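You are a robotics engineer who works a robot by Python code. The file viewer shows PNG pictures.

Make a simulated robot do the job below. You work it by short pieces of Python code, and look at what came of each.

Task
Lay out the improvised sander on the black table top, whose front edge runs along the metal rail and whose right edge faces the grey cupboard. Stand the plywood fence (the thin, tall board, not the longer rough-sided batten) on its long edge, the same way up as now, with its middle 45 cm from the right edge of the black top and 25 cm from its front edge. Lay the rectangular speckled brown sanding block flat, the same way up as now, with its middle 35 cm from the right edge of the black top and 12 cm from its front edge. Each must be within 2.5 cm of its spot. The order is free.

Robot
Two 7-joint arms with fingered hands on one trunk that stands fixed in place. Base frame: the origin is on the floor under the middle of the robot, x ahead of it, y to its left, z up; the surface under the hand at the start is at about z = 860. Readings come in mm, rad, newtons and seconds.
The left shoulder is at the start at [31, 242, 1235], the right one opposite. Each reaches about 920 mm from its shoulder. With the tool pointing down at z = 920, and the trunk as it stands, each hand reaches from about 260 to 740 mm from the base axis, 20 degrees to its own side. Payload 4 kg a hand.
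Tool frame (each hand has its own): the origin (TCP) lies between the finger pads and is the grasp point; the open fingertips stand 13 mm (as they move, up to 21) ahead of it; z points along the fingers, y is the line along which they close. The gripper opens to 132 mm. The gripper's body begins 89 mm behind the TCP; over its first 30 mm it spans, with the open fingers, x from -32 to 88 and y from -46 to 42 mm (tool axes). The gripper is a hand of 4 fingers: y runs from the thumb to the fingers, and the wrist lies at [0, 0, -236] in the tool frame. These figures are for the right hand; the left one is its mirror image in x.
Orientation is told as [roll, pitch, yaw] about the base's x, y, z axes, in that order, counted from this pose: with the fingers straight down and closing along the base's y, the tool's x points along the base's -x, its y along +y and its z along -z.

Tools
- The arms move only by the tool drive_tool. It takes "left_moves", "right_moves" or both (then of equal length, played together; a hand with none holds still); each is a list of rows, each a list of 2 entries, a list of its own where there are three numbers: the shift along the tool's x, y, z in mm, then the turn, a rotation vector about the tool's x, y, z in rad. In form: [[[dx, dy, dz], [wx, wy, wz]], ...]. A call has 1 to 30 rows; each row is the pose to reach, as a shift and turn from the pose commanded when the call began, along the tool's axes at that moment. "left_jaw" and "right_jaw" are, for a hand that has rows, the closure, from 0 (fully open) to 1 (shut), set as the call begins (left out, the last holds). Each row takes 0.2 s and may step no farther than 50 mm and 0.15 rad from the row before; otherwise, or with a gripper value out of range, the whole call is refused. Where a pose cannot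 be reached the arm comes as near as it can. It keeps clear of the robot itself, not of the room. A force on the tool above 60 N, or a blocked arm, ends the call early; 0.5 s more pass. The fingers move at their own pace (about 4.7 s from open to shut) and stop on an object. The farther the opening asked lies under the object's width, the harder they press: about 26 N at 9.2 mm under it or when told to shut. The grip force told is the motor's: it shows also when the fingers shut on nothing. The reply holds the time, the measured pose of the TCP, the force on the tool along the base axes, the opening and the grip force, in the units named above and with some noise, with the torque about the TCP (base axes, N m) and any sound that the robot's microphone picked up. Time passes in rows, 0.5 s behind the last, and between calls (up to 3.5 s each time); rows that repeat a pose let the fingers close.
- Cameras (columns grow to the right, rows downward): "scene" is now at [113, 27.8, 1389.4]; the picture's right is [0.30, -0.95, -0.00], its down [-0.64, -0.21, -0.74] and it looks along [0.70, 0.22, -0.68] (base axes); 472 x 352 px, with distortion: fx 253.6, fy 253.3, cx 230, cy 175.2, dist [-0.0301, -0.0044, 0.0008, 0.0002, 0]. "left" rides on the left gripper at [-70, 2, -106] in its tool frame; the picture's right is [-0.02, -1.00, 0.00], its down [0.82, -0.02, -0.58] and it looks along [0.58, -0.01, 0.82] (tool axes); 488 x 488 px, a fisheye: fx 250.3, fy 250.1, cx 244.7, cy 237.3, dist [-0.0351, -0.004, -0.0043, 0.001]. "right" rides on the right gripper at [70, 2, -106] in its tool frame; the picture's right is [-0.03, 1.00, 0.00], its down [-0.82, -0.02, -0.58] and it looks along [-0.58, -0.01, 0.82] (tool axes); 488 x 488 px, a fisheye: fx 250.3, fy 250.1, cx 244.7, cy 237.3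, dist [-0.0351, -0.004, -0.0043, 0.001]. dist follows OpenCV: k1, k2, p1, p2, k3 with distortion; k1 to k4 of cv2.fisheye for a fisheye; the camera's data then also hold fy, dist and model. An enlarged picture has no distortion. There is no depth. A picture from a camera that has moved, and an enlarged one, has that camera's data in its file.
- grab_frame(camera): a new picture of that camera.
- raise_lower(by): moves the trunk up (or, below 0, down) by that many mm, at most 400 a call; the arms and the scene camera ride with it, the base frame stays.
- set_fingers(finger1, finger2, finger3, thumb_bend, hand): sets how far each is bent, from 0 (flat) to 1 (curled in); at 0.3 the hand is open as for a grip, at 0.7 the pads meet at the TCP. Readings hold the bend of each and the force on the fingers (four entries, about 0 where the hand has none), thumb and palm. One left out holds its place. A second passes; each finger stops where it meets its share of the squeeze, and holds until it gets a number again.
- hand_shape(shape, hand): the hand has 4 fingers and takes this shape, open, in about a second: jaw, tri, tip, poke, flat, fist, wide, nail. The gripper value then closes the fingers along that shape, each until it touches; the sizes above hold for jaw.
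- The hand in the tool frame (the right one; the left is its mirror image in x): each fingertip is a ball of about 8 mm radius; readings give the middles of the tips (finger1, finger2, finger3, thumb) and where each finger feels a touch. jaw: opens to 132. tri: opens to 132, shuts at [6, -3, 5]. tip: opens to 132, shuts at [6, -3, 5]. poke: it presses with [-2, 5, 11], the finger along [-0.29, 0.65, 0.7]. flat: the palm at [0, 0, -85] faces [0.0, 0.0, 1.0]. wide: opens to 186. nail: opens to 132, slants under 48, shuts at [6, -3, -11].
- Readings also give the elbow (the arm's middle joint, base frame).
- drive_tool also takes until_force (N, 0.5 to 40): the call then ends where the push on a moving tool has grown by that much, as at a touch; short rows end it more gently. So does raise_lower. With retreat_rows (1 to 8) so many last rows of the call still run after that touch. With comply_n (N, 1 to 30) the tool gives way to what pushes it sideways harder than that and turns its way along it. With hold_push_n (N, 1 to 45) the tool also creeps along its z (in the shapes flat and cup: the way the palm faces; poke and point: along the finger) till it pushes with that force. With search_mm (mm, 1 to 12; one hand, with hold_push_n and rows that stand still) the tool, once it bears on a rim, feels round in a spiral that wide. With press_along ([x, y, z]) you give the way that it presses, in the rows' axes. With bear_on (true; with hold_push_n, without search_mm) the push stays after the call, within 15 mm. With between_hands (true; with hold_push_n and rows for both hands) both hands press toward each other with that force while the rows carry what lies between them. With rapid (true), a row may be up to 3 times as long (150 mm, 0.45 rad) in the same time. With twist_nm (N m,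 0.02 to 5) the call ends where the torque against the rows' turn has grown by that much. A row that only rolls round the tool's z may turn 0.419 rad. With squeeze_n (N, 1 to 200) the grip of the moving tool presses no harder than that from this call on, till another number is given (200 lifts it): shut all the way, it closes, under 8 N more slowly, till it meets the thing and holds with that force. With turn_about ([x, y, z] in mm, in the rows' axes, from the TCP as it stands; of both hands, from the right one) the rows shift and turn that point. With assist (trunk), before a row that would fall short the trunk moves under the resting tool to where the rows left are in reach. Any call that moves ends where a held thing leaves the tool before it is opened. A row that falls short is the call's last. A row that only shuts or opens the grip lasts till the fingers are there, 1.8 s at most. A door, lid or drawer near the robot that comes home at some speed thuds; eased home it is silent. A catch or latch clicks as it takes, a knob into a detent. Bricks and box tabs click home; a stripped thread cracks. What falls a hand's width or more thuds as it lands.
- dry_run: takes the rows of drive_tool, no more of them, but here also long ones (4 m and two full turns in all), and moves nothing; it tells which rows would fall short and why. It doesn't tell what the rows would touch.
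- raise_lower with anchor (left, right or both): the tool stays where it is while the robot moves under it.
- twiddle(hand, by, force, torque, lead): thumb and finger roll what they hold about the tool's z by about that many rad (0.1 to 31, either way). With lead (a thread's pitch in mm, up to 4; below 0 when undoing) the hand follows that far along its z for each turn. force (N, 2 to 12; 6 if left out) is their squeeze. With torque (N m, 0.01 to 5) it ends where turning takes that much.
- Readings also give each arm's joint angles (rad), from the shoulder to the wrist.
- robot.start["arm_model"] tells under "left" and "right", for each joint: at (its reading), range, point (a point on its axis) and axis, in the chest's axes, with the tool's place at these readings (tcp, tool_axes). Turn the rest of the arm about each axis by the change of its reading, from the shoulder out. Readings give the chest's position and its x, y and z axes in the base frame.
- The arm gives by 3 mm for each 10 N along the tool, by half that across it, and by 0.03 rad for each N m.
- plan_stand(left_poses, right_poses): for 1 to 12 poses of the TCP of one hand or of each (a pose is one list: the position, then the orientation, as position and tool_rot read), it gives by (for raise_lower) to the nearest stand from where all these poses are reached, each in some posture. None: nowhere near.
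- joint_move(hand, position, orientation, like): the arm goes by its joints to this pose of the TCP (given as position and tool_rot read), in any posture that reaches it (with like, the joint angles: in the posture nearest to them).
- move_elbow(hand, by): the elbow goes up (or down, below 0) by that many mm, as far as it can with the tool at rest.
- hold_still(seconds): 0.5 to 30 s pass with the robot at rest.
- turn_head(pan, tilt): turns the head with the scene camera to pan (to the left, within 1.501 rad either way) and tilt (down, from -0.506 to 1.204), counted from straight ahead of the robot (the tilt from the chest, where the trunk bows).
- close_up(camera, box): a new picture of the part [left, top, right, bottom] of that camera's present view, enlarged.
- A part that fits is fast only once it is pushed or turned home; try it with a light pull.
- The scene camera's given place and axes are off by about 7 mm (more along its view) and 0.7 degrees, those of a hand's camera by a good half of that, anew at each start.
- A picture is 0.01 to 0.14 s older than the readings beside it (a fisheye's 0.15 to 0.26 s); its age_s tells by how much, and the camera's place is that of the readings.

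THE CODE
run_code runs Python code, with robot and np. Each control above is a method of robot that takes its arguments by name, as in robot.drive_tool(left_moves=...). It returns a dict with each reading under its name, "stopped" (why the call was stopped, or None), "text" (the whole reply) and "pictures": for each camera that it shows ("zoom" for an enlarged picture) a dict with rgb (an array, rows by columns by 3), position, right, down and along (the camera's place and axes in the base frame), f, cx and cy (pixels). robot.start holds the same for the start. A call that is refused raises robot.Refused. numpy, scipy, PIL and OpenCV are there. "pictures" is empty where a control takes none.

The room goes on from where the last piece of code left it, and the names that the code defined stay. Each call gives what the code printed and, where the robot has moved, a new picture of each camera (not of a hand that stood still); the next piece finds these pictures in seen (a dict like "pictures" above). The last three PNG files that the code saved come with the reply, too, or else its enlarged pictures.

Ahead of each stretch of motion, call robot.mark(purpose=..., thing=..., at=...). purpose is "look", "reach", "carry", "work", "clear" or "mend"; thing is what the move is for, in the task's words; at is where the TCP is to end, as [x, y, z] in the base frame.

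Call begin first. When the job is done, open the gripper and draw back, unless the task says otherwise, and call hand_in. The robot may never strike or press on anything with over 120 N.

Request:
begin()

```text
The code runs in /workdir/runs/start0.
clock: 0.0
left_position: [416.2, 514.6, 1099.5]
left_tool_rot: [0.002, 0.0, 0.0]
left_force: [0.8, 0.9, 0.1]
left_moment: [0.01, -0.04, 0.02]
left_grip_width: 132.1
left_grip_force: 0.1
left_shape: jaw
left_bend: [0.3, 0.3, 0.3, 0.3]
left_finger forces: [0.0, 0.0, 0.1, 0.0, 0.0, 0.1]
left_fingertips: [[-17.8, 73.4, 5.3], [18.4, 73.5, 4.9], [18.4, -74.3, 5.2], [-17.9, -73.5, 5.1]]
left_joint angles: [0.997, 1.34, -0.541, 1.763, 1.513, -2.012, 1.908]
left_elbow: [123.3, 583.0, 1203.4]
right_position: [507.6, 3.6, 1149.9]
right_tool_rot: [0.0, 0.0, 0.0]
right_force: [0.5, -0.6, 0.0]
right_moment: [0.03, 0.02, -0.01]
right_grip_width: 131.8
right_grip_force: 0.0
right_shape: jaw
right_bend: [0.3, 0.3, 0.3, 0.3]
right_finger forces: [0.0, 0.0, 0.1, 0.0, 0.0, 0.1]
right_fingertips: [[17.8, 73.8, 5.2], [-18.4, 73.8, 5.0], [-18.2, -74.3, 5.0], [18.3, -74.2, 5.1]]
right_joint angles: [1.623, 0.15, -1.129, 1.41, 1.506, -2.011, -0.321]
right_elbow: [384.3, -266.8, 1253.8]
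trunk travel left (down, up): [-461.0, 294.0]
chest position: [12.5, -0.1, 1234.1]
chest axes: [[0.9991, -0.0002, -0.0431], [0.0002, 1.0, -0.0001], [0.0431, 0.0001, 0.9991]]
head pan, tilt: [0.311, 0.744]
at 0 s; pictures: scene, right, left
```

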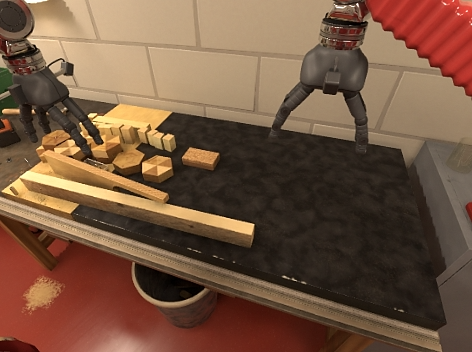

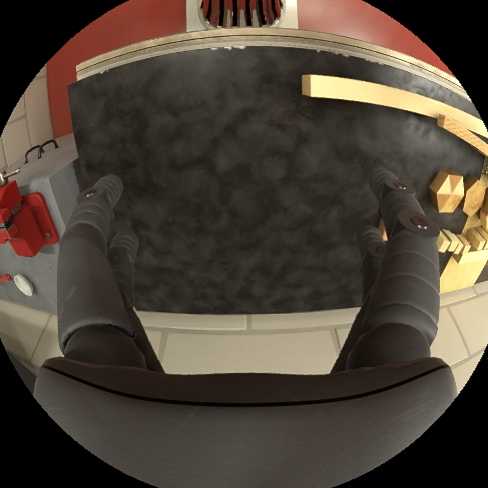

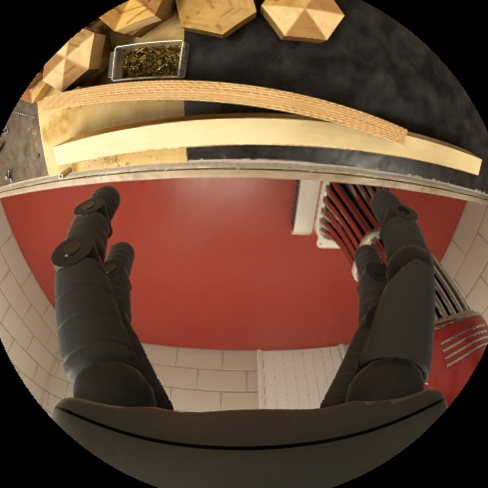

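```python
from PIL import Image
import cv2
print(robot.start.keys())
for k,p in robot.start['pictures'].items():
    print(k,{a:(b if a!='rgb' else b.shape) for a,b in p.items()})
print(robot.start['arm_model'])
def save(p,name,s=1):
    im=Image.fromarray(p['rgb'] if isinstance(p,dict) else p)
    if s!=1: im=im.resize((int(im.width*s),int(im.height*s)),Image.LANCZOS)
    im.save(name)
S0=robot.start['pictures']
save(S0['scene'],'s.png',3)
z1=robot.close_up(camera='scene',box=[0,110,240,290])['pictures']['zoom']
print({a:(b if a!='rgb' else b.shape) for a,b in z1.items()})
save(z1,'z1.png',2)
save(S0['left'],'l.png',2.5)
```

```text
dict_keys(['stopped', 'text', 'clock', 'left_position', 'left_tool_rot', 'left_force', 'left_moment', 'left_grip_width', 'left_grip_force', 'left_shape', 'left_bend', 'left_finger forces', 'left_fingertips', 'left_joint angles', 'left_elbow', 'right_position', 'right_tool_rot', 'right_force', 'right_moment', 'right_grip_width', 'right_grip_force', 'right_shape', 'right_bend', 'right_finger forces', 'right_fingertips', 'right_joint angles', 'right_elbow', 'trunk travel left (down, up)', 'chest position', 'chest axes', 'head pan, tilt', 'pictures', 'arm_model'])
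scene {'position': array([ 113. ,   27.8, 1389.4]), 'right': array([ 3.049e-01, -9.524e-01, -2.000e-04]), 'down': array([-0.6449, -0.2063, -0.7359]), 'along': array([ 0.7008,  0.2245, -0.6771]), 'f': 253.6, 'cx': 230.0, 'cy': 175.2, 'fy': 253.3, 'dist': array([-0.0301, -0.0044,  0.0008,  0.0002,  0.    ]), 'model': 'radial', 'age_s': 0.029, 'rgb': (352, 472, 3)}
right {'position': array([ 438.9,    5.5, 1256.1]), 'right': array([2.700e-02, 9.997e-01, 7.000e-04]), 'down': array([ 0.8169, -0.0225,  0.5764]), 'along': array([ 0.5762, -0.0151, -0.8172]), 'f': 250.3, 'cx': 244.7, 'cy': 237.3, 'fy': 250.1, 'dist': array([-0.0351, -0.004 , -0.0043,  0.001 ]), 'model': 'fisheye', 'age_s': 0.182, 'rgb': (488, 488, 3)}
left {'position': array([ 486. ,  515.8, 1205.1]), 'right': array([ 0.023 , -0.9997, -0.001 ]), 'down': array([-0.8151, -0.0193,  0.5789]), 'along': array([-0.5789, -0.0124, -0.8154]), 'f': 250.3, 'cx': 244.7, 'cy': 237.3, 'fy': 250.1, 'dist': array([-0.0351, -0.004 , -0.0043,  0.001 ]), 'model': 'fisheye', 'age_s': 0.189, 'rgb': (488, 488, 3)}
{'left': {'at': [0.99658, 1.34111, -0.5414, 1.76208, 1.51268, -2.01167, 1.90834], 'range': [[-1.15192, 2.96706], [-0.40143, 2.56563], [-2.56563, 2.56563], [0.03491, 2.51327], [-2.86234, 2.86234], [-2.00713, 2.00713], [-3.00197, 3.00197]], 'point': [[18.9, 170.3, 1.5], [18.9, 242.3, 1.5], [39.2, 345.6, -11.6], [113.9, 583.0, -28.4], [212.0, 580.4, 18.9], [397.1, 513.8, 121.7], [399.4, 513.8, 66.7]], 'axis': [[0.0, -1.0, -0.0001], [0.5425, -0.0001, 0.8401], [-0.1913, -0.9737, 0.1234], [0.4215, -0.1951, -0.8856], [-0.8339, 0.3003, -0.463], [-0.3312, -0.9434, -0.0154], [-0.0435, -0.0011, 0.9991]], 'slides': [False, False, False, False, False, False, False], 'tcp': [407.3, 514.0, -114.5], 'tool_axes': [[-0.9991, 0.0003, -0.0435],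 [0.0003, 1.0, 0.0011], [0.0435, 0.0011, -0.9991]]}, 'right': {'at': [1.62403, 0.14957, -1.12853, 1.41058, 1.50674, -2.01062, -0.32201], 'range': [[-1.15192, 2.96706], [-0.40143, 2.56563], [-2.56563, 2.56563], [0.03491, 2.51327], [-2.86234, 2.86234], [-2.00713, 2.00713], [-3.00197, 3.00197]], 'point': [[18.9, -170.5, 1.5], [18.9, -242.5, 1.5], [123.7, -258.3, 7.1], [371.5, -267.6, 33.7], [428.9, -186.9, 78.9], [488.3, 3.7, 176.1], [490.7, 3.7, 121.1]], 'axis': [[0.0, -1.0, -0.0001], [0.054, 0.0001, -0.9985], [0.9874, -0.149, 0.0534], [-0.1125, -0.4233, 0.899], [0.2674, 0.8585, 0.4376], [0.9478, -0.3161, 0.0409], [0.0431, -0.0001, -0.9991]], 'slides': [False, False, False, False, False, False, False], 'tcp': [498.5, 3.6, -60.1], 'tool_axes': [[-0.9991, -0.0003, -0.0431], [-0.0003, 1.0, -0.0001], [0.0431, -0.0001, -0.9991]]}}
{'position': array([ 113. ,   27.8, 1389.4]), 'right': array([ 3.049e-01, -9.524e-01, -2.000e-04]), 'down': array([-0.6449, -0.2063, -0.7359]), 'along': array([ 0.7008,  0.2245, -0.6771]), 'f': 475.6, 'cx': 450.9, 'cy': 127.0, 'age_s': 0.029, 'rgb': (351, 472, 3)}
at 0 s; pictures: s.png, z1.png, l.png
```

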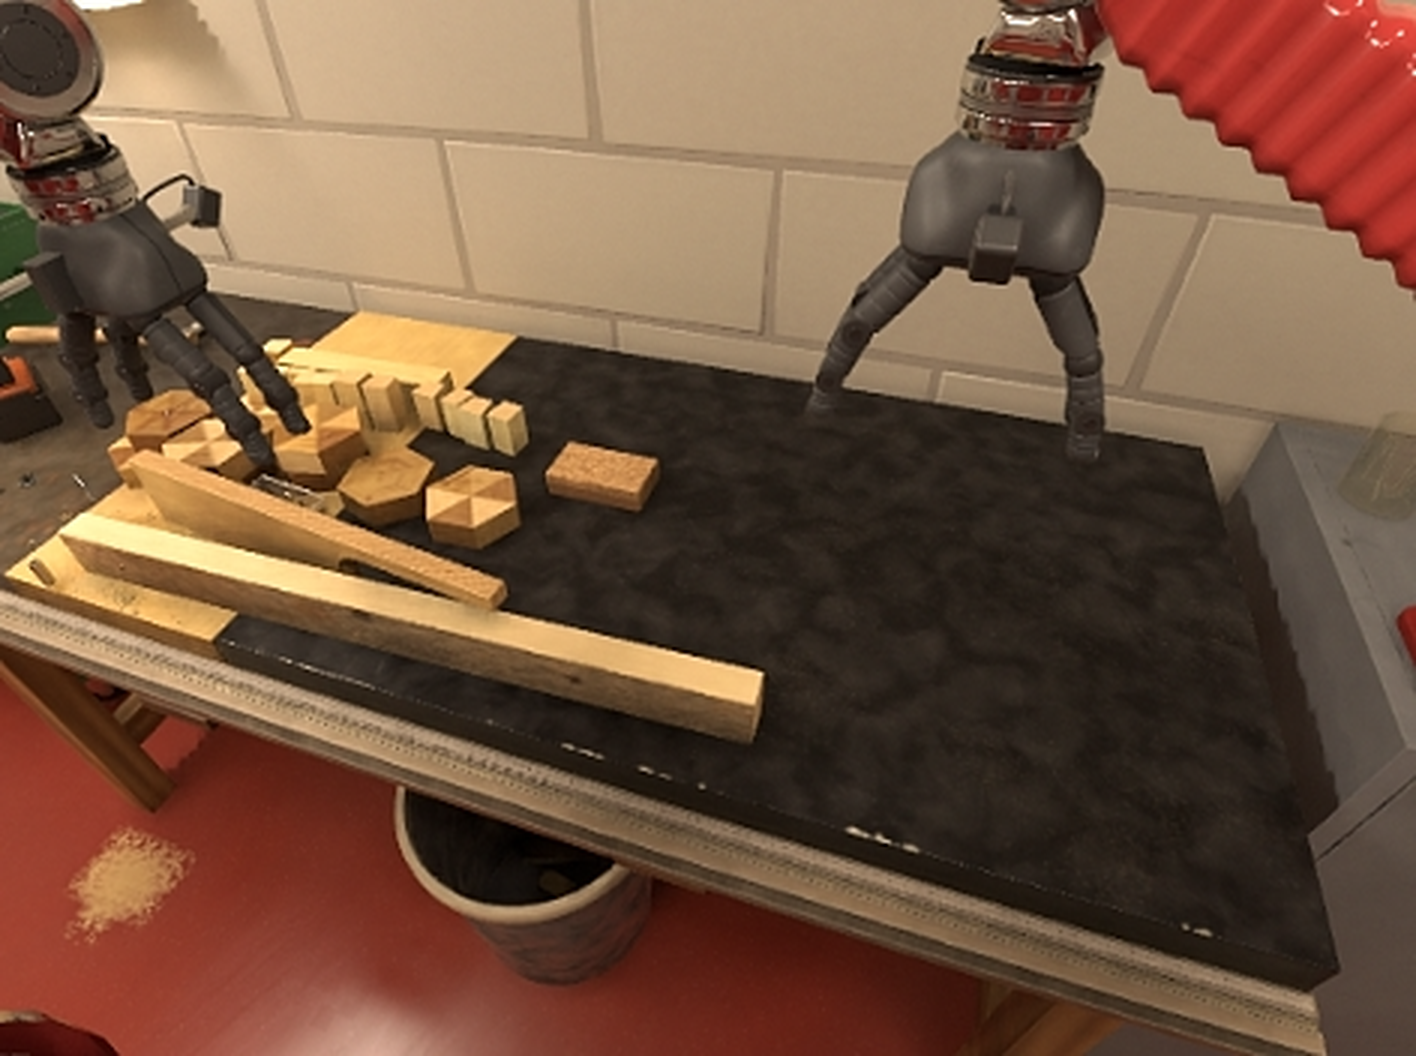

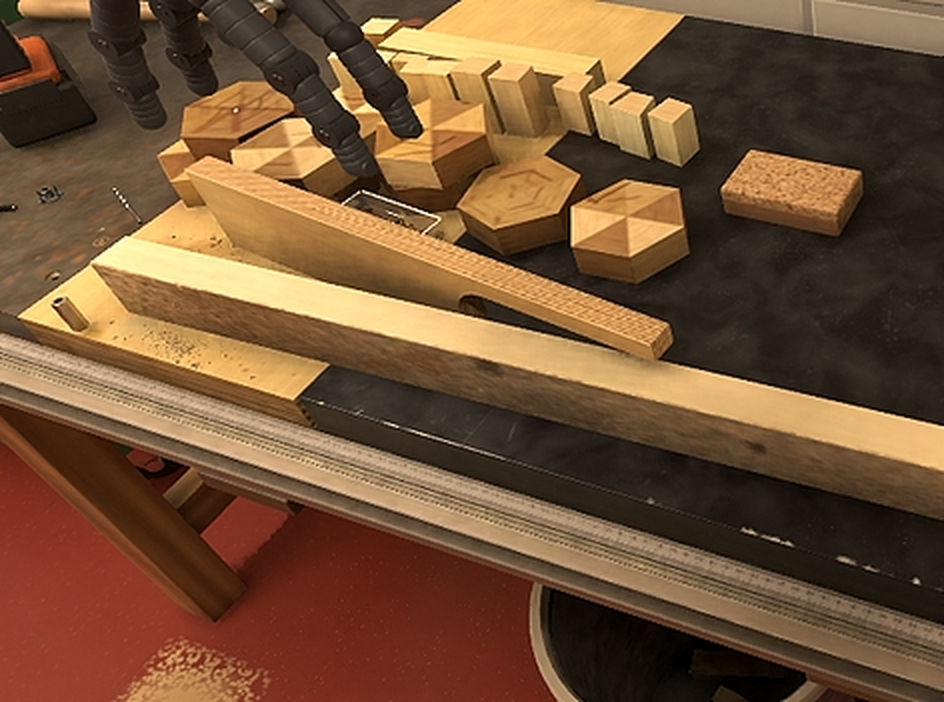

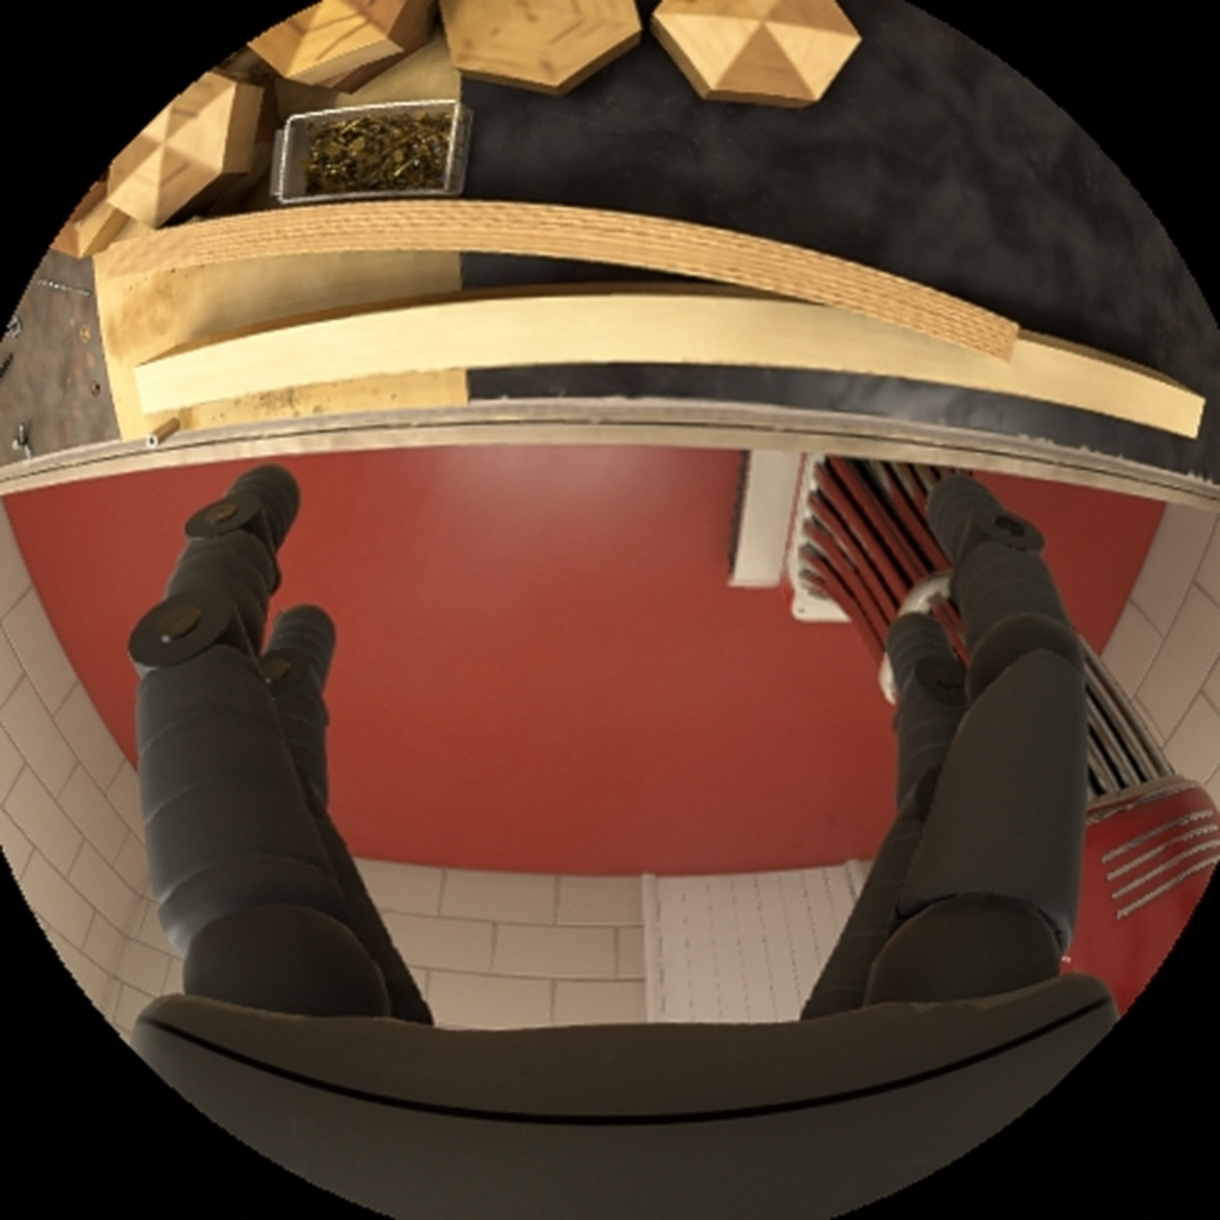

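```python
def ray(p,u,v):
    fx=p['f']; fy=p.get('fy',fx)
    K=np.array([[fx,0,p['cx']],[0,fy,p['cy']],[0,0,1.]])
    pt=np.array([[[u,v]]],float)
    m=p.get('model')
    if m=='fisheye':
        xd=(u-p['cx'])/fx; yd=(v-p['cy'])/fy; td=np.hypot(xd,yd); k=p['dist']; t=td
        for _ in range(30):
            t=td/(1+k[0]*t**2+k[1]*t**4+k[2]*t**6+k[3]*t**8)
        c=np.array([np.sin(t)*xd/td,np.sin(t)*yd/td,np.cos(t)])
    elif m=='radial':
        x,y=cv2.undistortPoints(pt,K,np.array(p['dist']))[0,0]; c=np.array([x,y,1.])
    else:
        c=np.array([(u-p['cx'])/fx,(v-p['cy'])/fy,1.])
    d=c[0]*np.array(p['right'])+c[1]*np.array(p['down'])+c[2]*np.array(p['along'])
    return np.array(p['position'],float),d/np.linalg.norm(d)
def onz(p,u,v,z):
    o,d=ray(p,u,v); return o+d*(z-o[2])/d[2]
def proj(p,P):
    P=np.atleast_2d(np.array(P,float))-p['position']
    c=np.stack([P@p['right'],P@p['down'],P@p['along']],-1)
    fx=p['f']; fy=p.get('fy',fx); m=p.get('model')
    if m=='fisheye':
        r=np.hypot(c[:,0],c[:,1])+1e-9; t=np.arctan2(r,c[:,2]); k=p['dist']
        td=t*(1+k[0]*t**2+k[1]*t**4+k[2]*t**6+k[3]*t**8)
        x=td*c[:,0]/r; y=td*c[:,1]/r
    else:
        x=c[:,0]/c[:,2]; y=c[:,1]/c[:,2]
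        if m=='radial':
            k1,k2,p1,p2,k3=p['dist']; r2=x*x+y*y; s=1+k1*r2+k2*r2**2+k3*r2**3
            x,y=x*s+2*p1*x*y+p2*(r2+2*x*x), y*s+p1*(r2+2*y*y)+2*p2*x*y
    return np.stack([x*fx+p['cx'],y*fy+p['cy']],-1)
def tri(obs):
    A=np.zeros((3,3));b=np.zeros(3);rs=[]
    for p,u,v in obs:
        o,d=ray(p,u,v); M=np.eye(3)-np.outer(d,d); A+=M; b+=M@o; rs.append((o,M))
    X=np.linalg.solve(A,b)
    return X,[round(float(np.linalg.norm(M@(X-o))),1) for o,M in rs]
def ortho(p,z,xr=(200,900),yr=(-400,900),s=1.0,grid=True):
    xs=np.arange(xr[1],xr[0],-1/s); ys=np.arange(yr[1],yr[0],-1/s)
    X,Y=np.meshgrid(xs,ys,indexing='ij')
    uv=proj(p,np.stack([X.ravel(),Y.ravel(),np.full(X.size,z)],-1)).reshape(X.shape+(2,)).astype(np.float32)
    im=cv2.remap(np.ascontiguousarray(p['rgb']),uv[...,0],uv[...,1],cv2.INTER_CUBIC)
    if grid:
        st=100 if s<1.5 else 50
        ov=im.copy()
        for x in range(int(np.ceil(xr[0]/st))*st,xr[1],st):
            r=int(round((xr[1]-x)*s)); cv2.line(ov,(0,r),(im.shape[1],r),(0,255,255),1); cv2.putText(im,str(x),(2,r-2),0,0.45,(0,255,0),1);cv2.putText(ov,str(x),(2,r-2),0,0.45,(0,255,0),1)
        for y in range(int(np.ceil(yr[0]/st))*st,yr[1],st):
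            c=int(round((yr[1]-y)*s)); cv2.line(ov,(c,0),(c,im.shape[0]),(0,255,255),1); cv2.putText(im,str(y),(c+2,12),0,0.45,(0,255,0),1);cv2.putText(ov,str(y),(c+2,12),0,0.45,(0,255,0),1)
        im=cv2.addWeighted(im,0.75,ov,0.25,0)
    return im
def zoom(cam,box,name=None,s=2):
    z=robot.close_up(camera=cam,box=box)['pictures']['zoom']
    if name: save(z,name,s)
    return z
save(ortho(S0['scene'],860),'o1.png'); save(ortho(S0['right'],860),'o2.png'); save(ortho(S0['left'],860),'o3.png')
```

```text
at 0 s; pictures: o1.png, o2.png, o3.png
```

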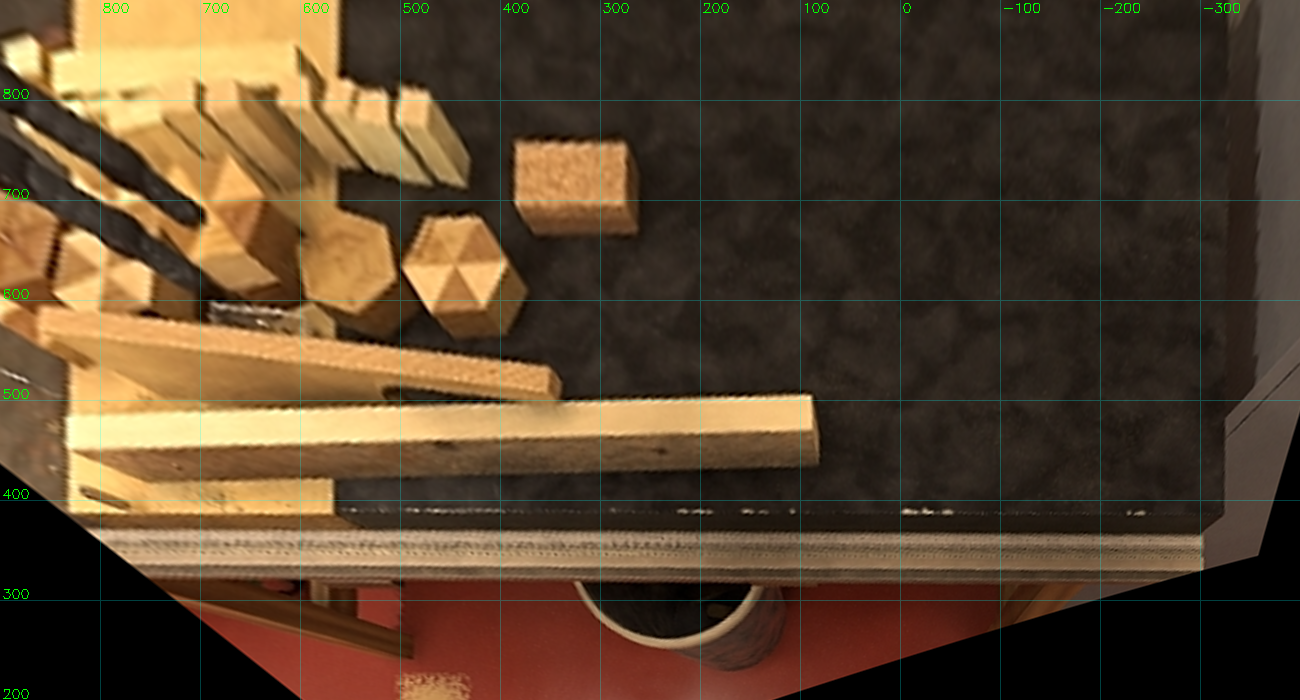

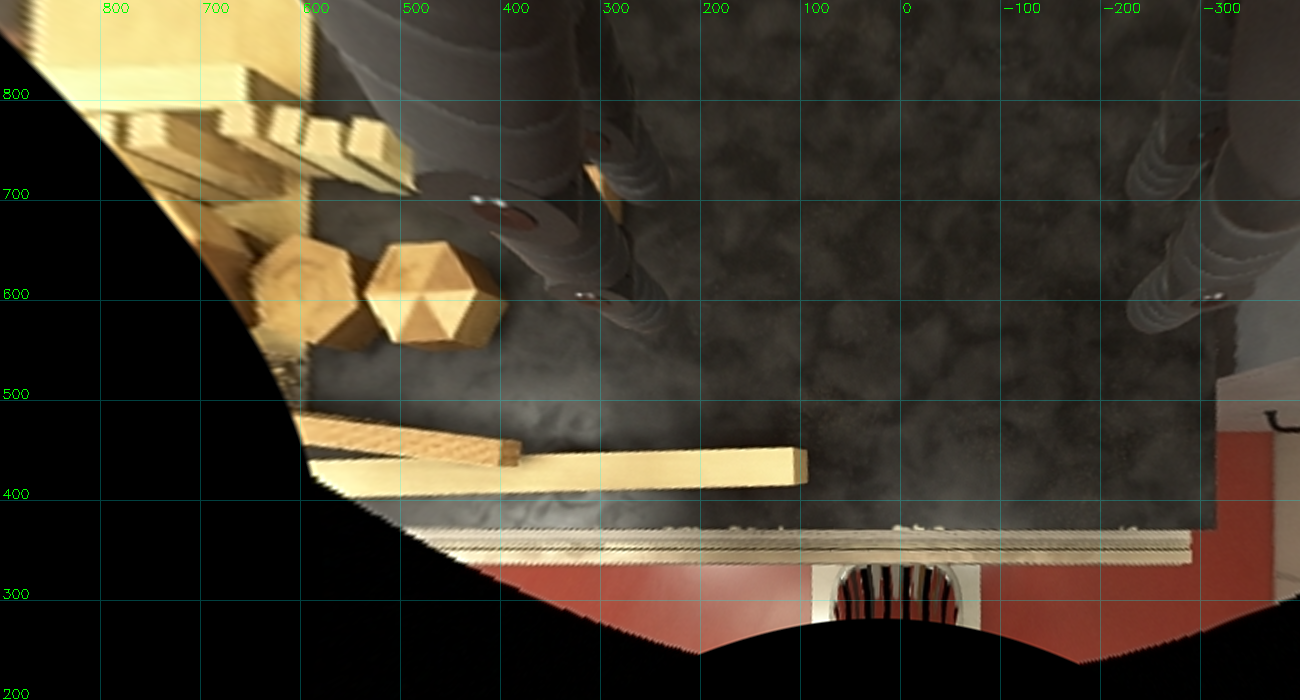

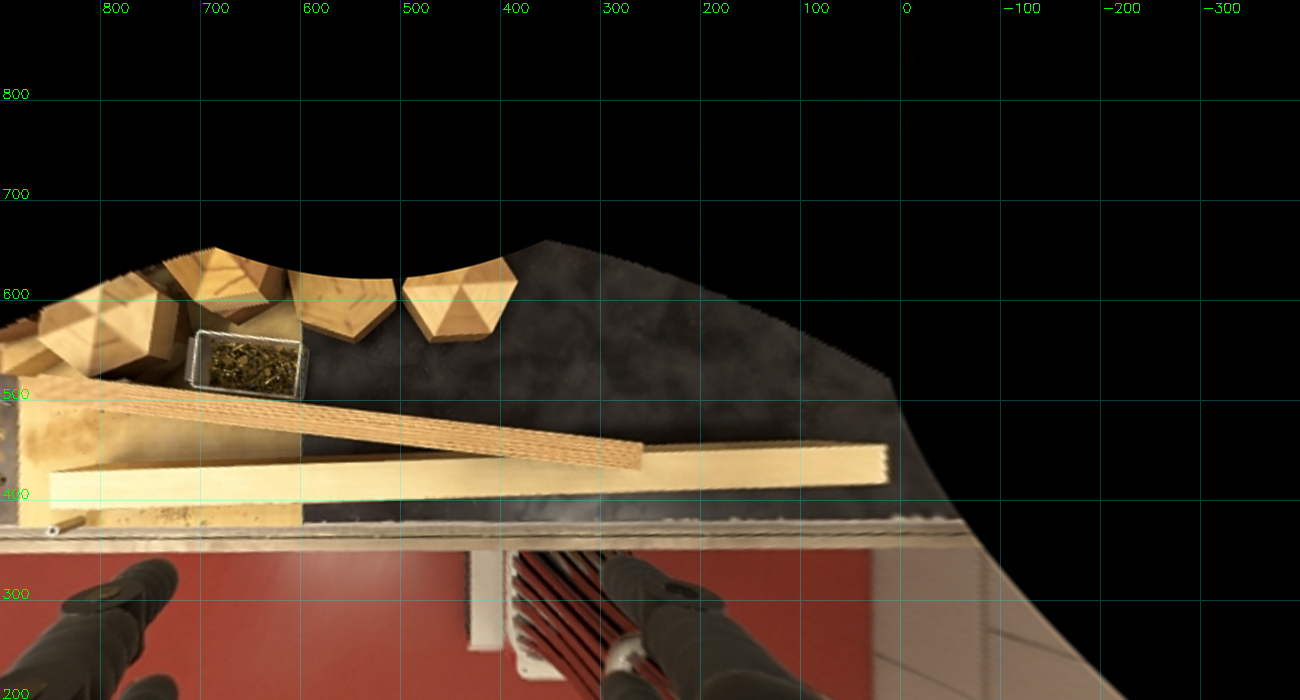

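```python
Z={}
Z['s_fence']=zoom('scene',[30,135,180,225],'a.png',2.5)
Z['s_fr']=zoom('scene',[100,165,180,225],'b.png',2)
Z['r_fence']=zoom('right',[400,85,488,173],'c.png',2)
```

```text
at 0 s; pictures: a.png, b.png, c.png
```

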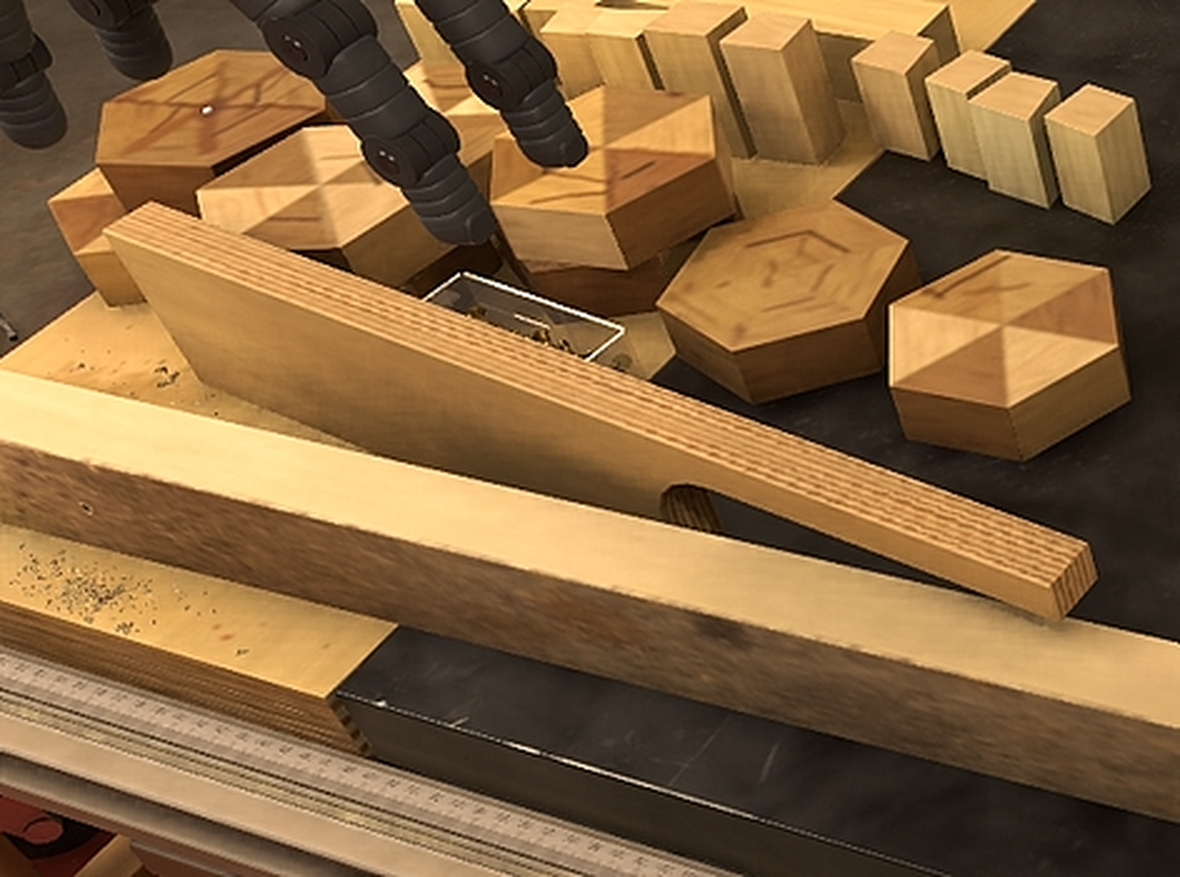

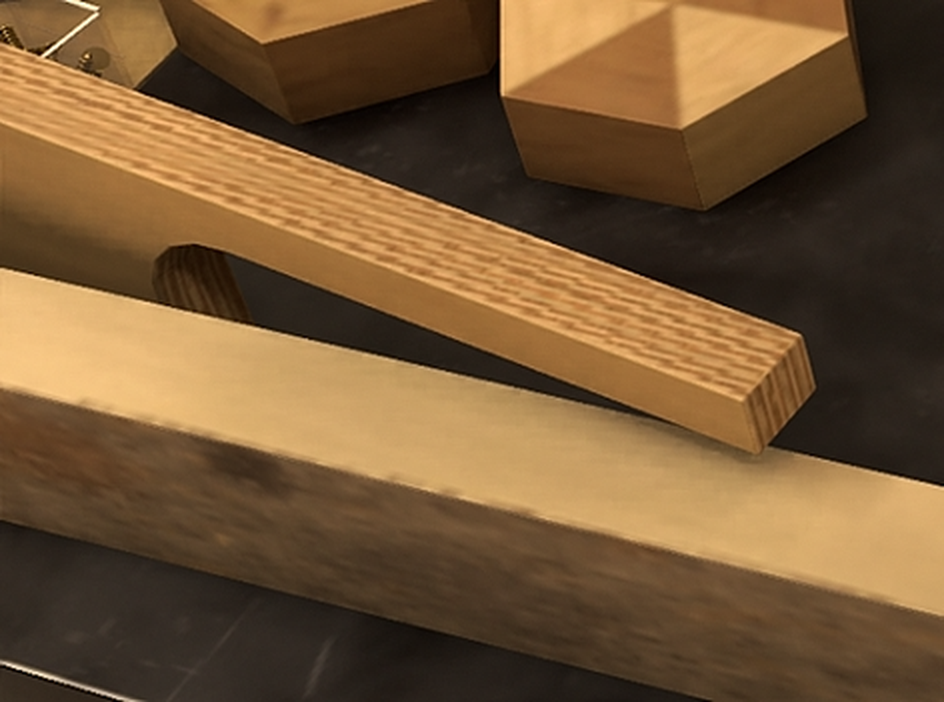

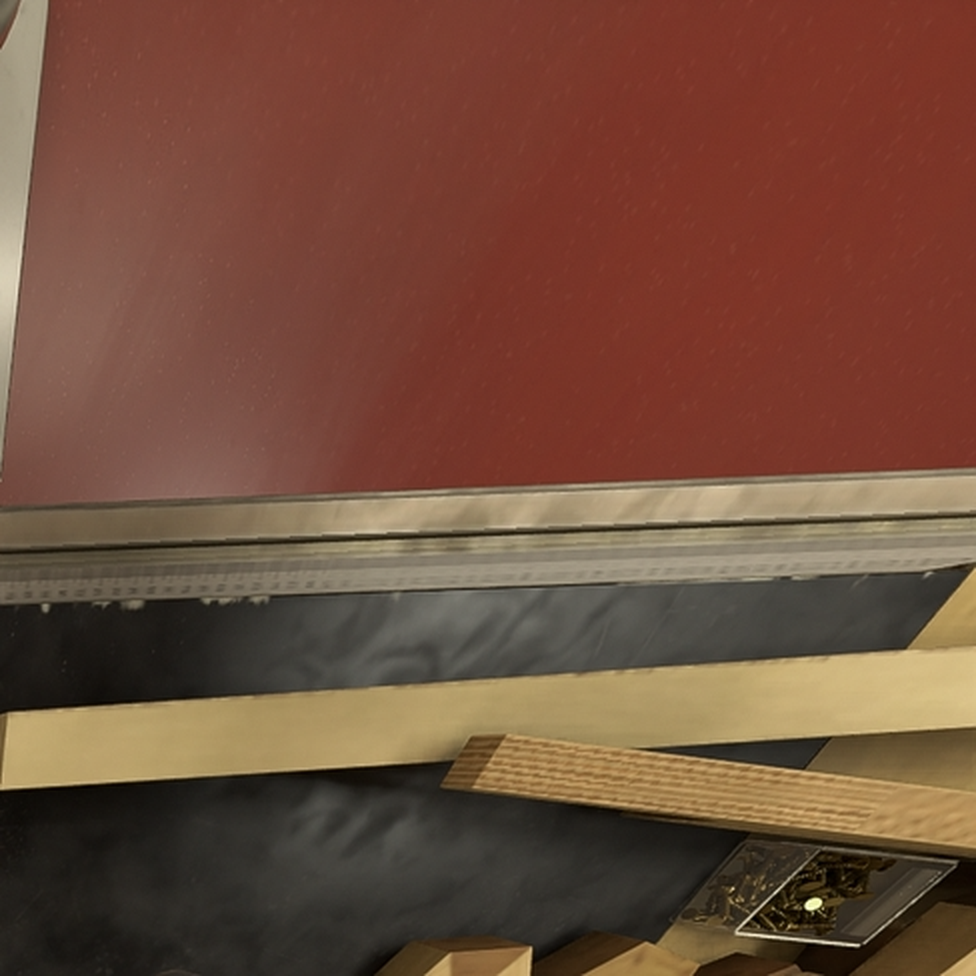

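```python
print({a:(b if a!='rgb' else b.shape) for a,b in Z['r_fence'].items()})
Z['l_a']=zoom('left',[20,30,200,210],'a.png',2)
Z['l_b']=zoom('left',[170,0,370,200],'b.png',2)
Z['l_c']=zoom('left',[368,80,488,200],'c.png',2)
for k in ['l_a','l_b','l_c']: print({a:(b if a!='rgb' else b.shape) for a,b in Z[k].items()})
```

```text
{'position': array([ 438.9,    5.5, 1256.1]), 'right': array([2.700e-02, 9.997e-01, 7.000e-04]), 'down': array([ 0.8169, -0.0225,  0.5764]), 'along': array([ 0.5762, -0.0151, -0.8172]), 'f': 266.3, 'cx': -83.3, 'cy': 570.9, 'age_s': 0.182, 'rgb': (488, 488, 3)}
{'position': array([ 486. ,  515.8, 1205.1]), 'right': array([ 0.023 , -0.9997, -0.001 ]), 'down': array([-0.8151, -0.0193,  0.5789]), 'along': array([-0.5789, -0.0124, -0.8154]), 'f': 240.0, 'cx': 514.4, 'cy': 514.4, 'age_s': 0.189, 'rgb': (488, 488, 3)}
{'position': array([ 486. ,  515.8, 1205.1]), 'right': array([ 0.023 , -0.9997, -0.001 ]), 'down': array([-0.8151, -0.0193,  0.5789]), 'along': array([-0.5789, -0.0124, -0.8154]), 'f': 183.4, 'cx': 94.5, 'cy': 393.2, 'age_s': 0.189, 'rgb': (488, 488, 3)}
{'position': array([ 486. ,  515.8, 1205.1]), 'right': array([ 0.023 , -0.9997, -0.001 ]), 'down': array([-0.8151, -0.0193,  0.5789]), 'along': array([-0.5789, -0.0124, -0.8154]), 'f': 246.6, 'cx': -41.0, 'cy': 528.7, 'age_s': 0.189, 'rgb': (488, 488, 3)}
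at 0 s; pictures: a.png, b.png, c.png
```

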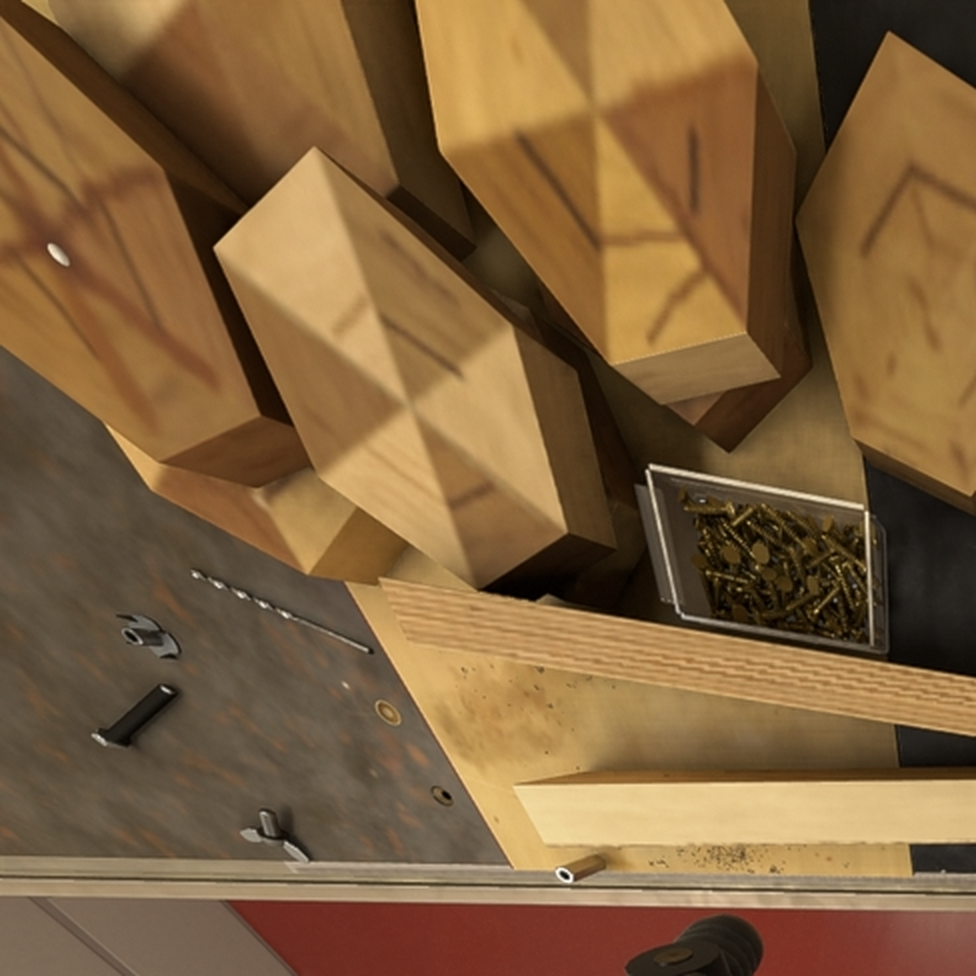

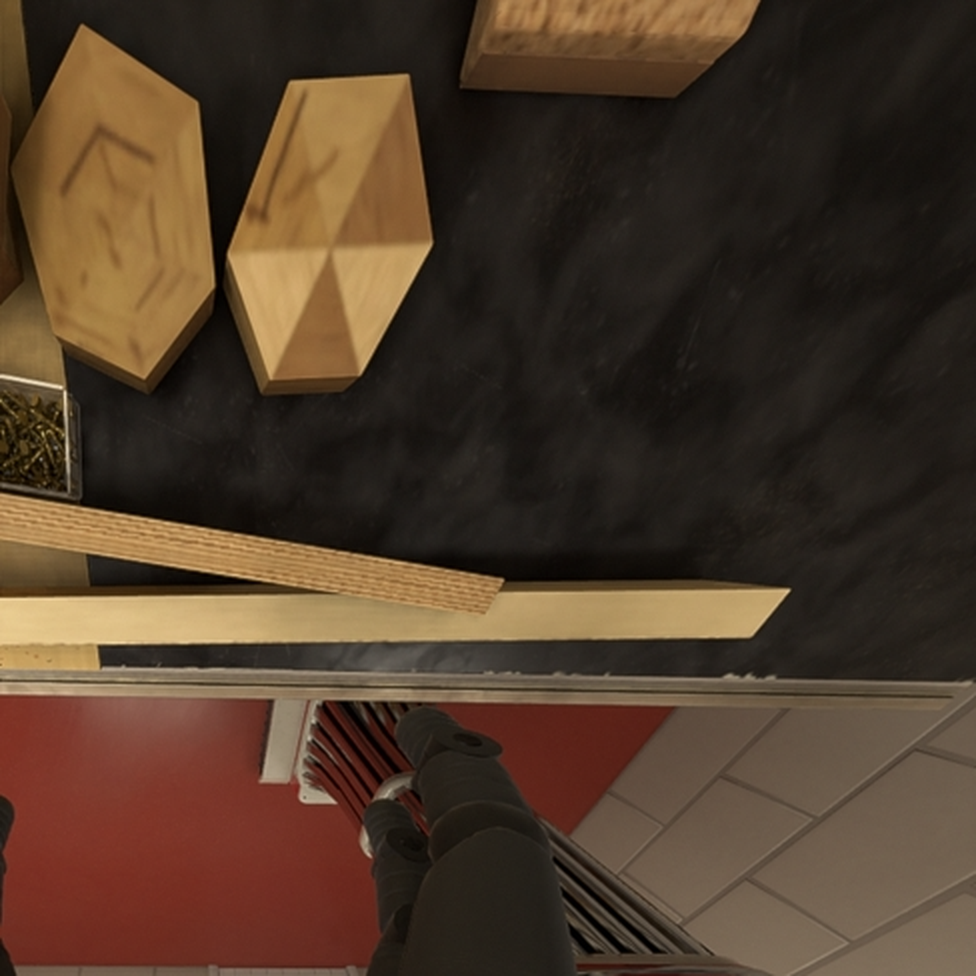

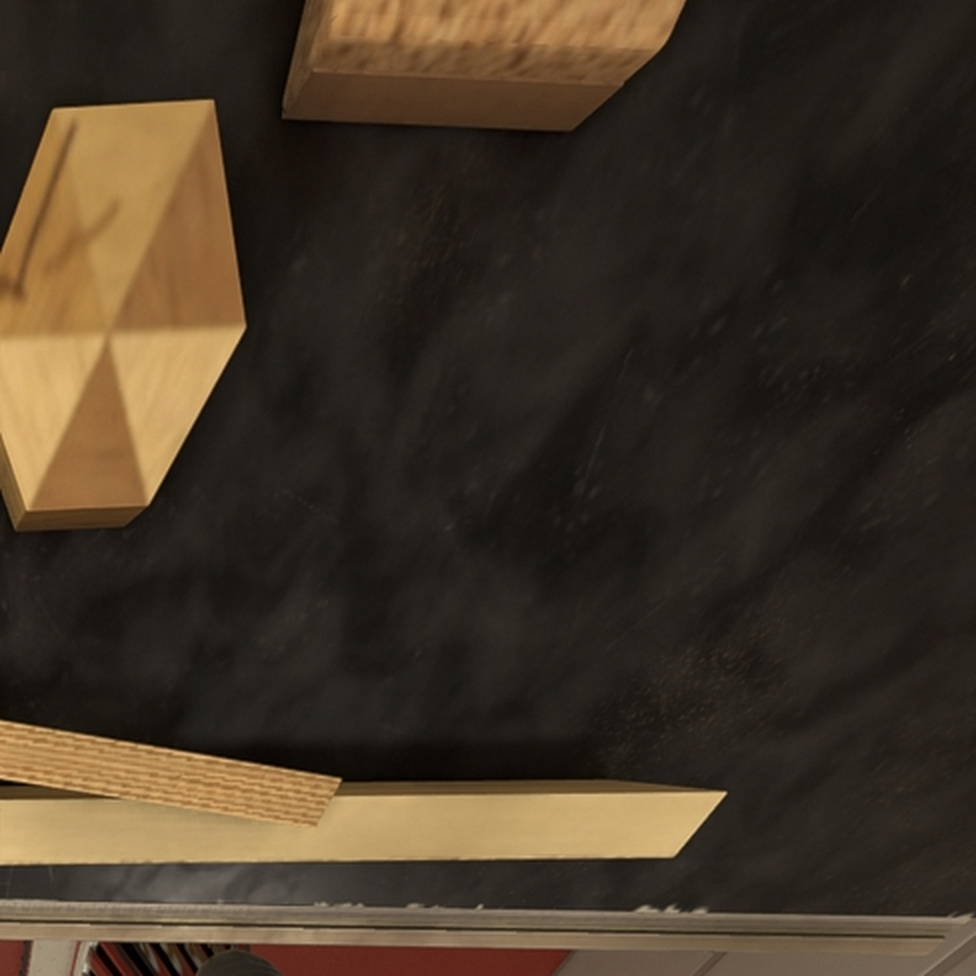

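```python
Z['s_blk']=zoom('scene',[135,130,235,205],'a.png',2)
Z['s_bat']=zoom('scene',[175,205,315,310],'b.png',2)
Z['s_cor']=zoom('scene',[370,275,472,352],'c.png',2)
```

```text
at 0 s; pictures: a.png, b.png, c.png
```

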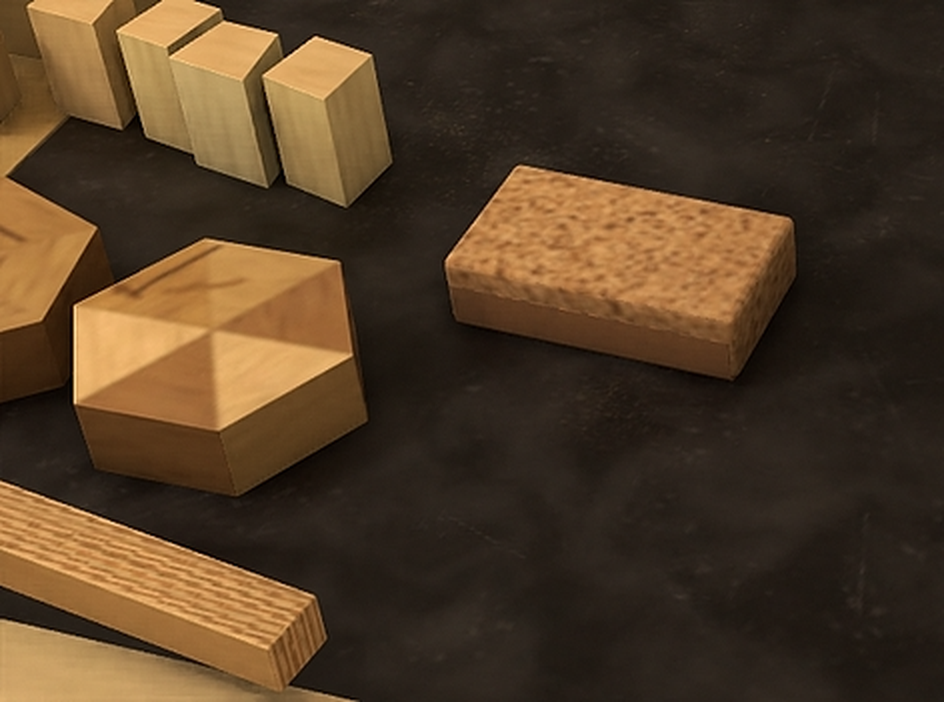

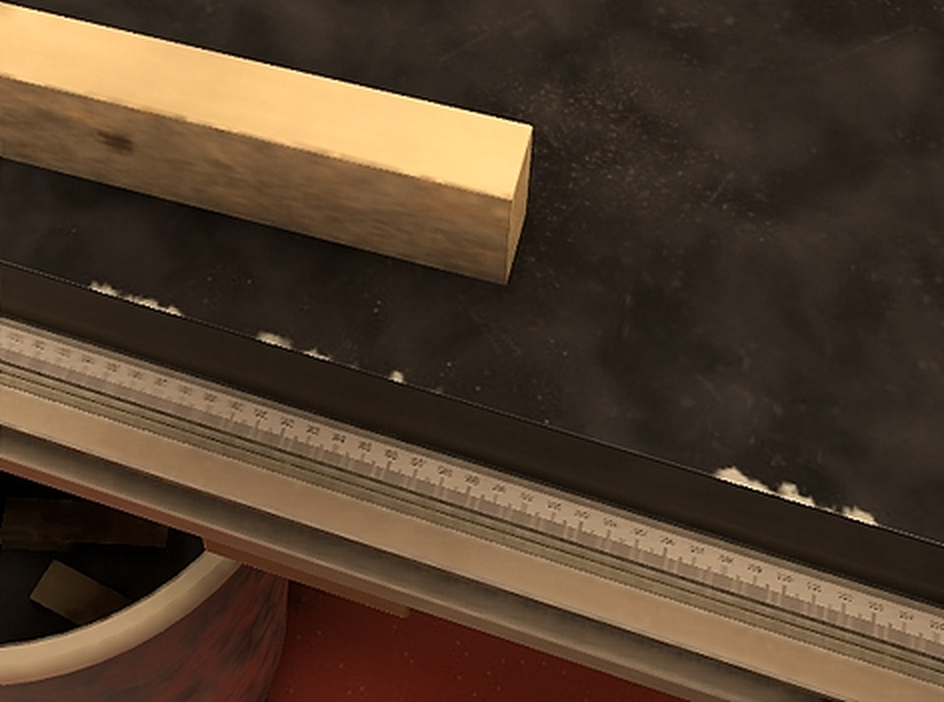

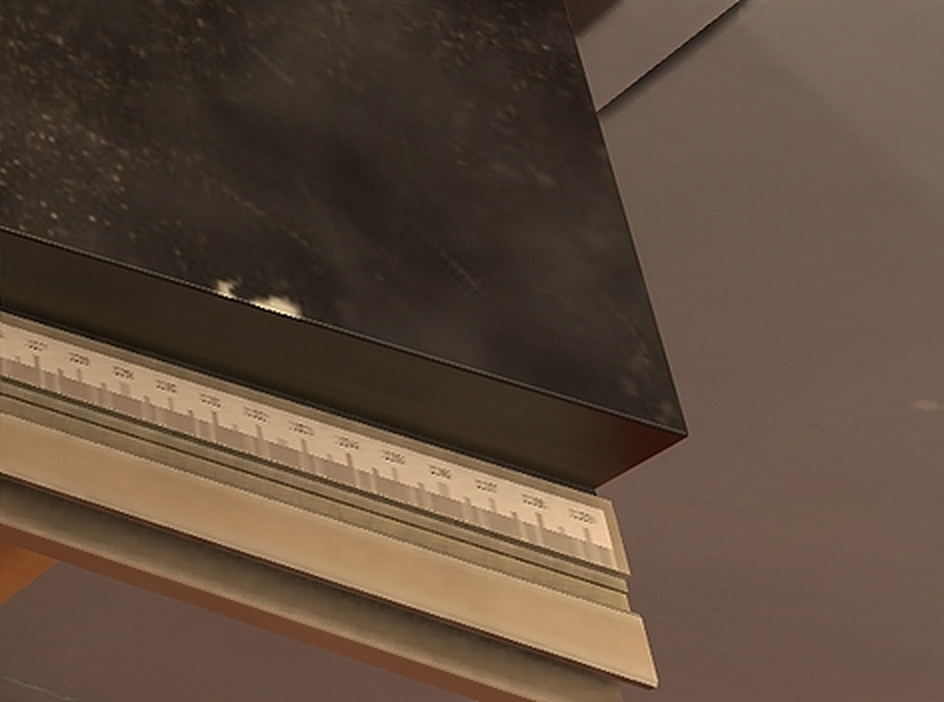

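```python
Z['r_a']=zoom('right',[200,20,340,160],'a.png',2)
Z['r_b']=zoom('right',[55,50,135,130],'b.png',2)
Z['r_c']=zoom('right',[405,160,488,260],'c.png',2)
```

```text
at 0 s; pictures: a.png, b.png, c.png
```

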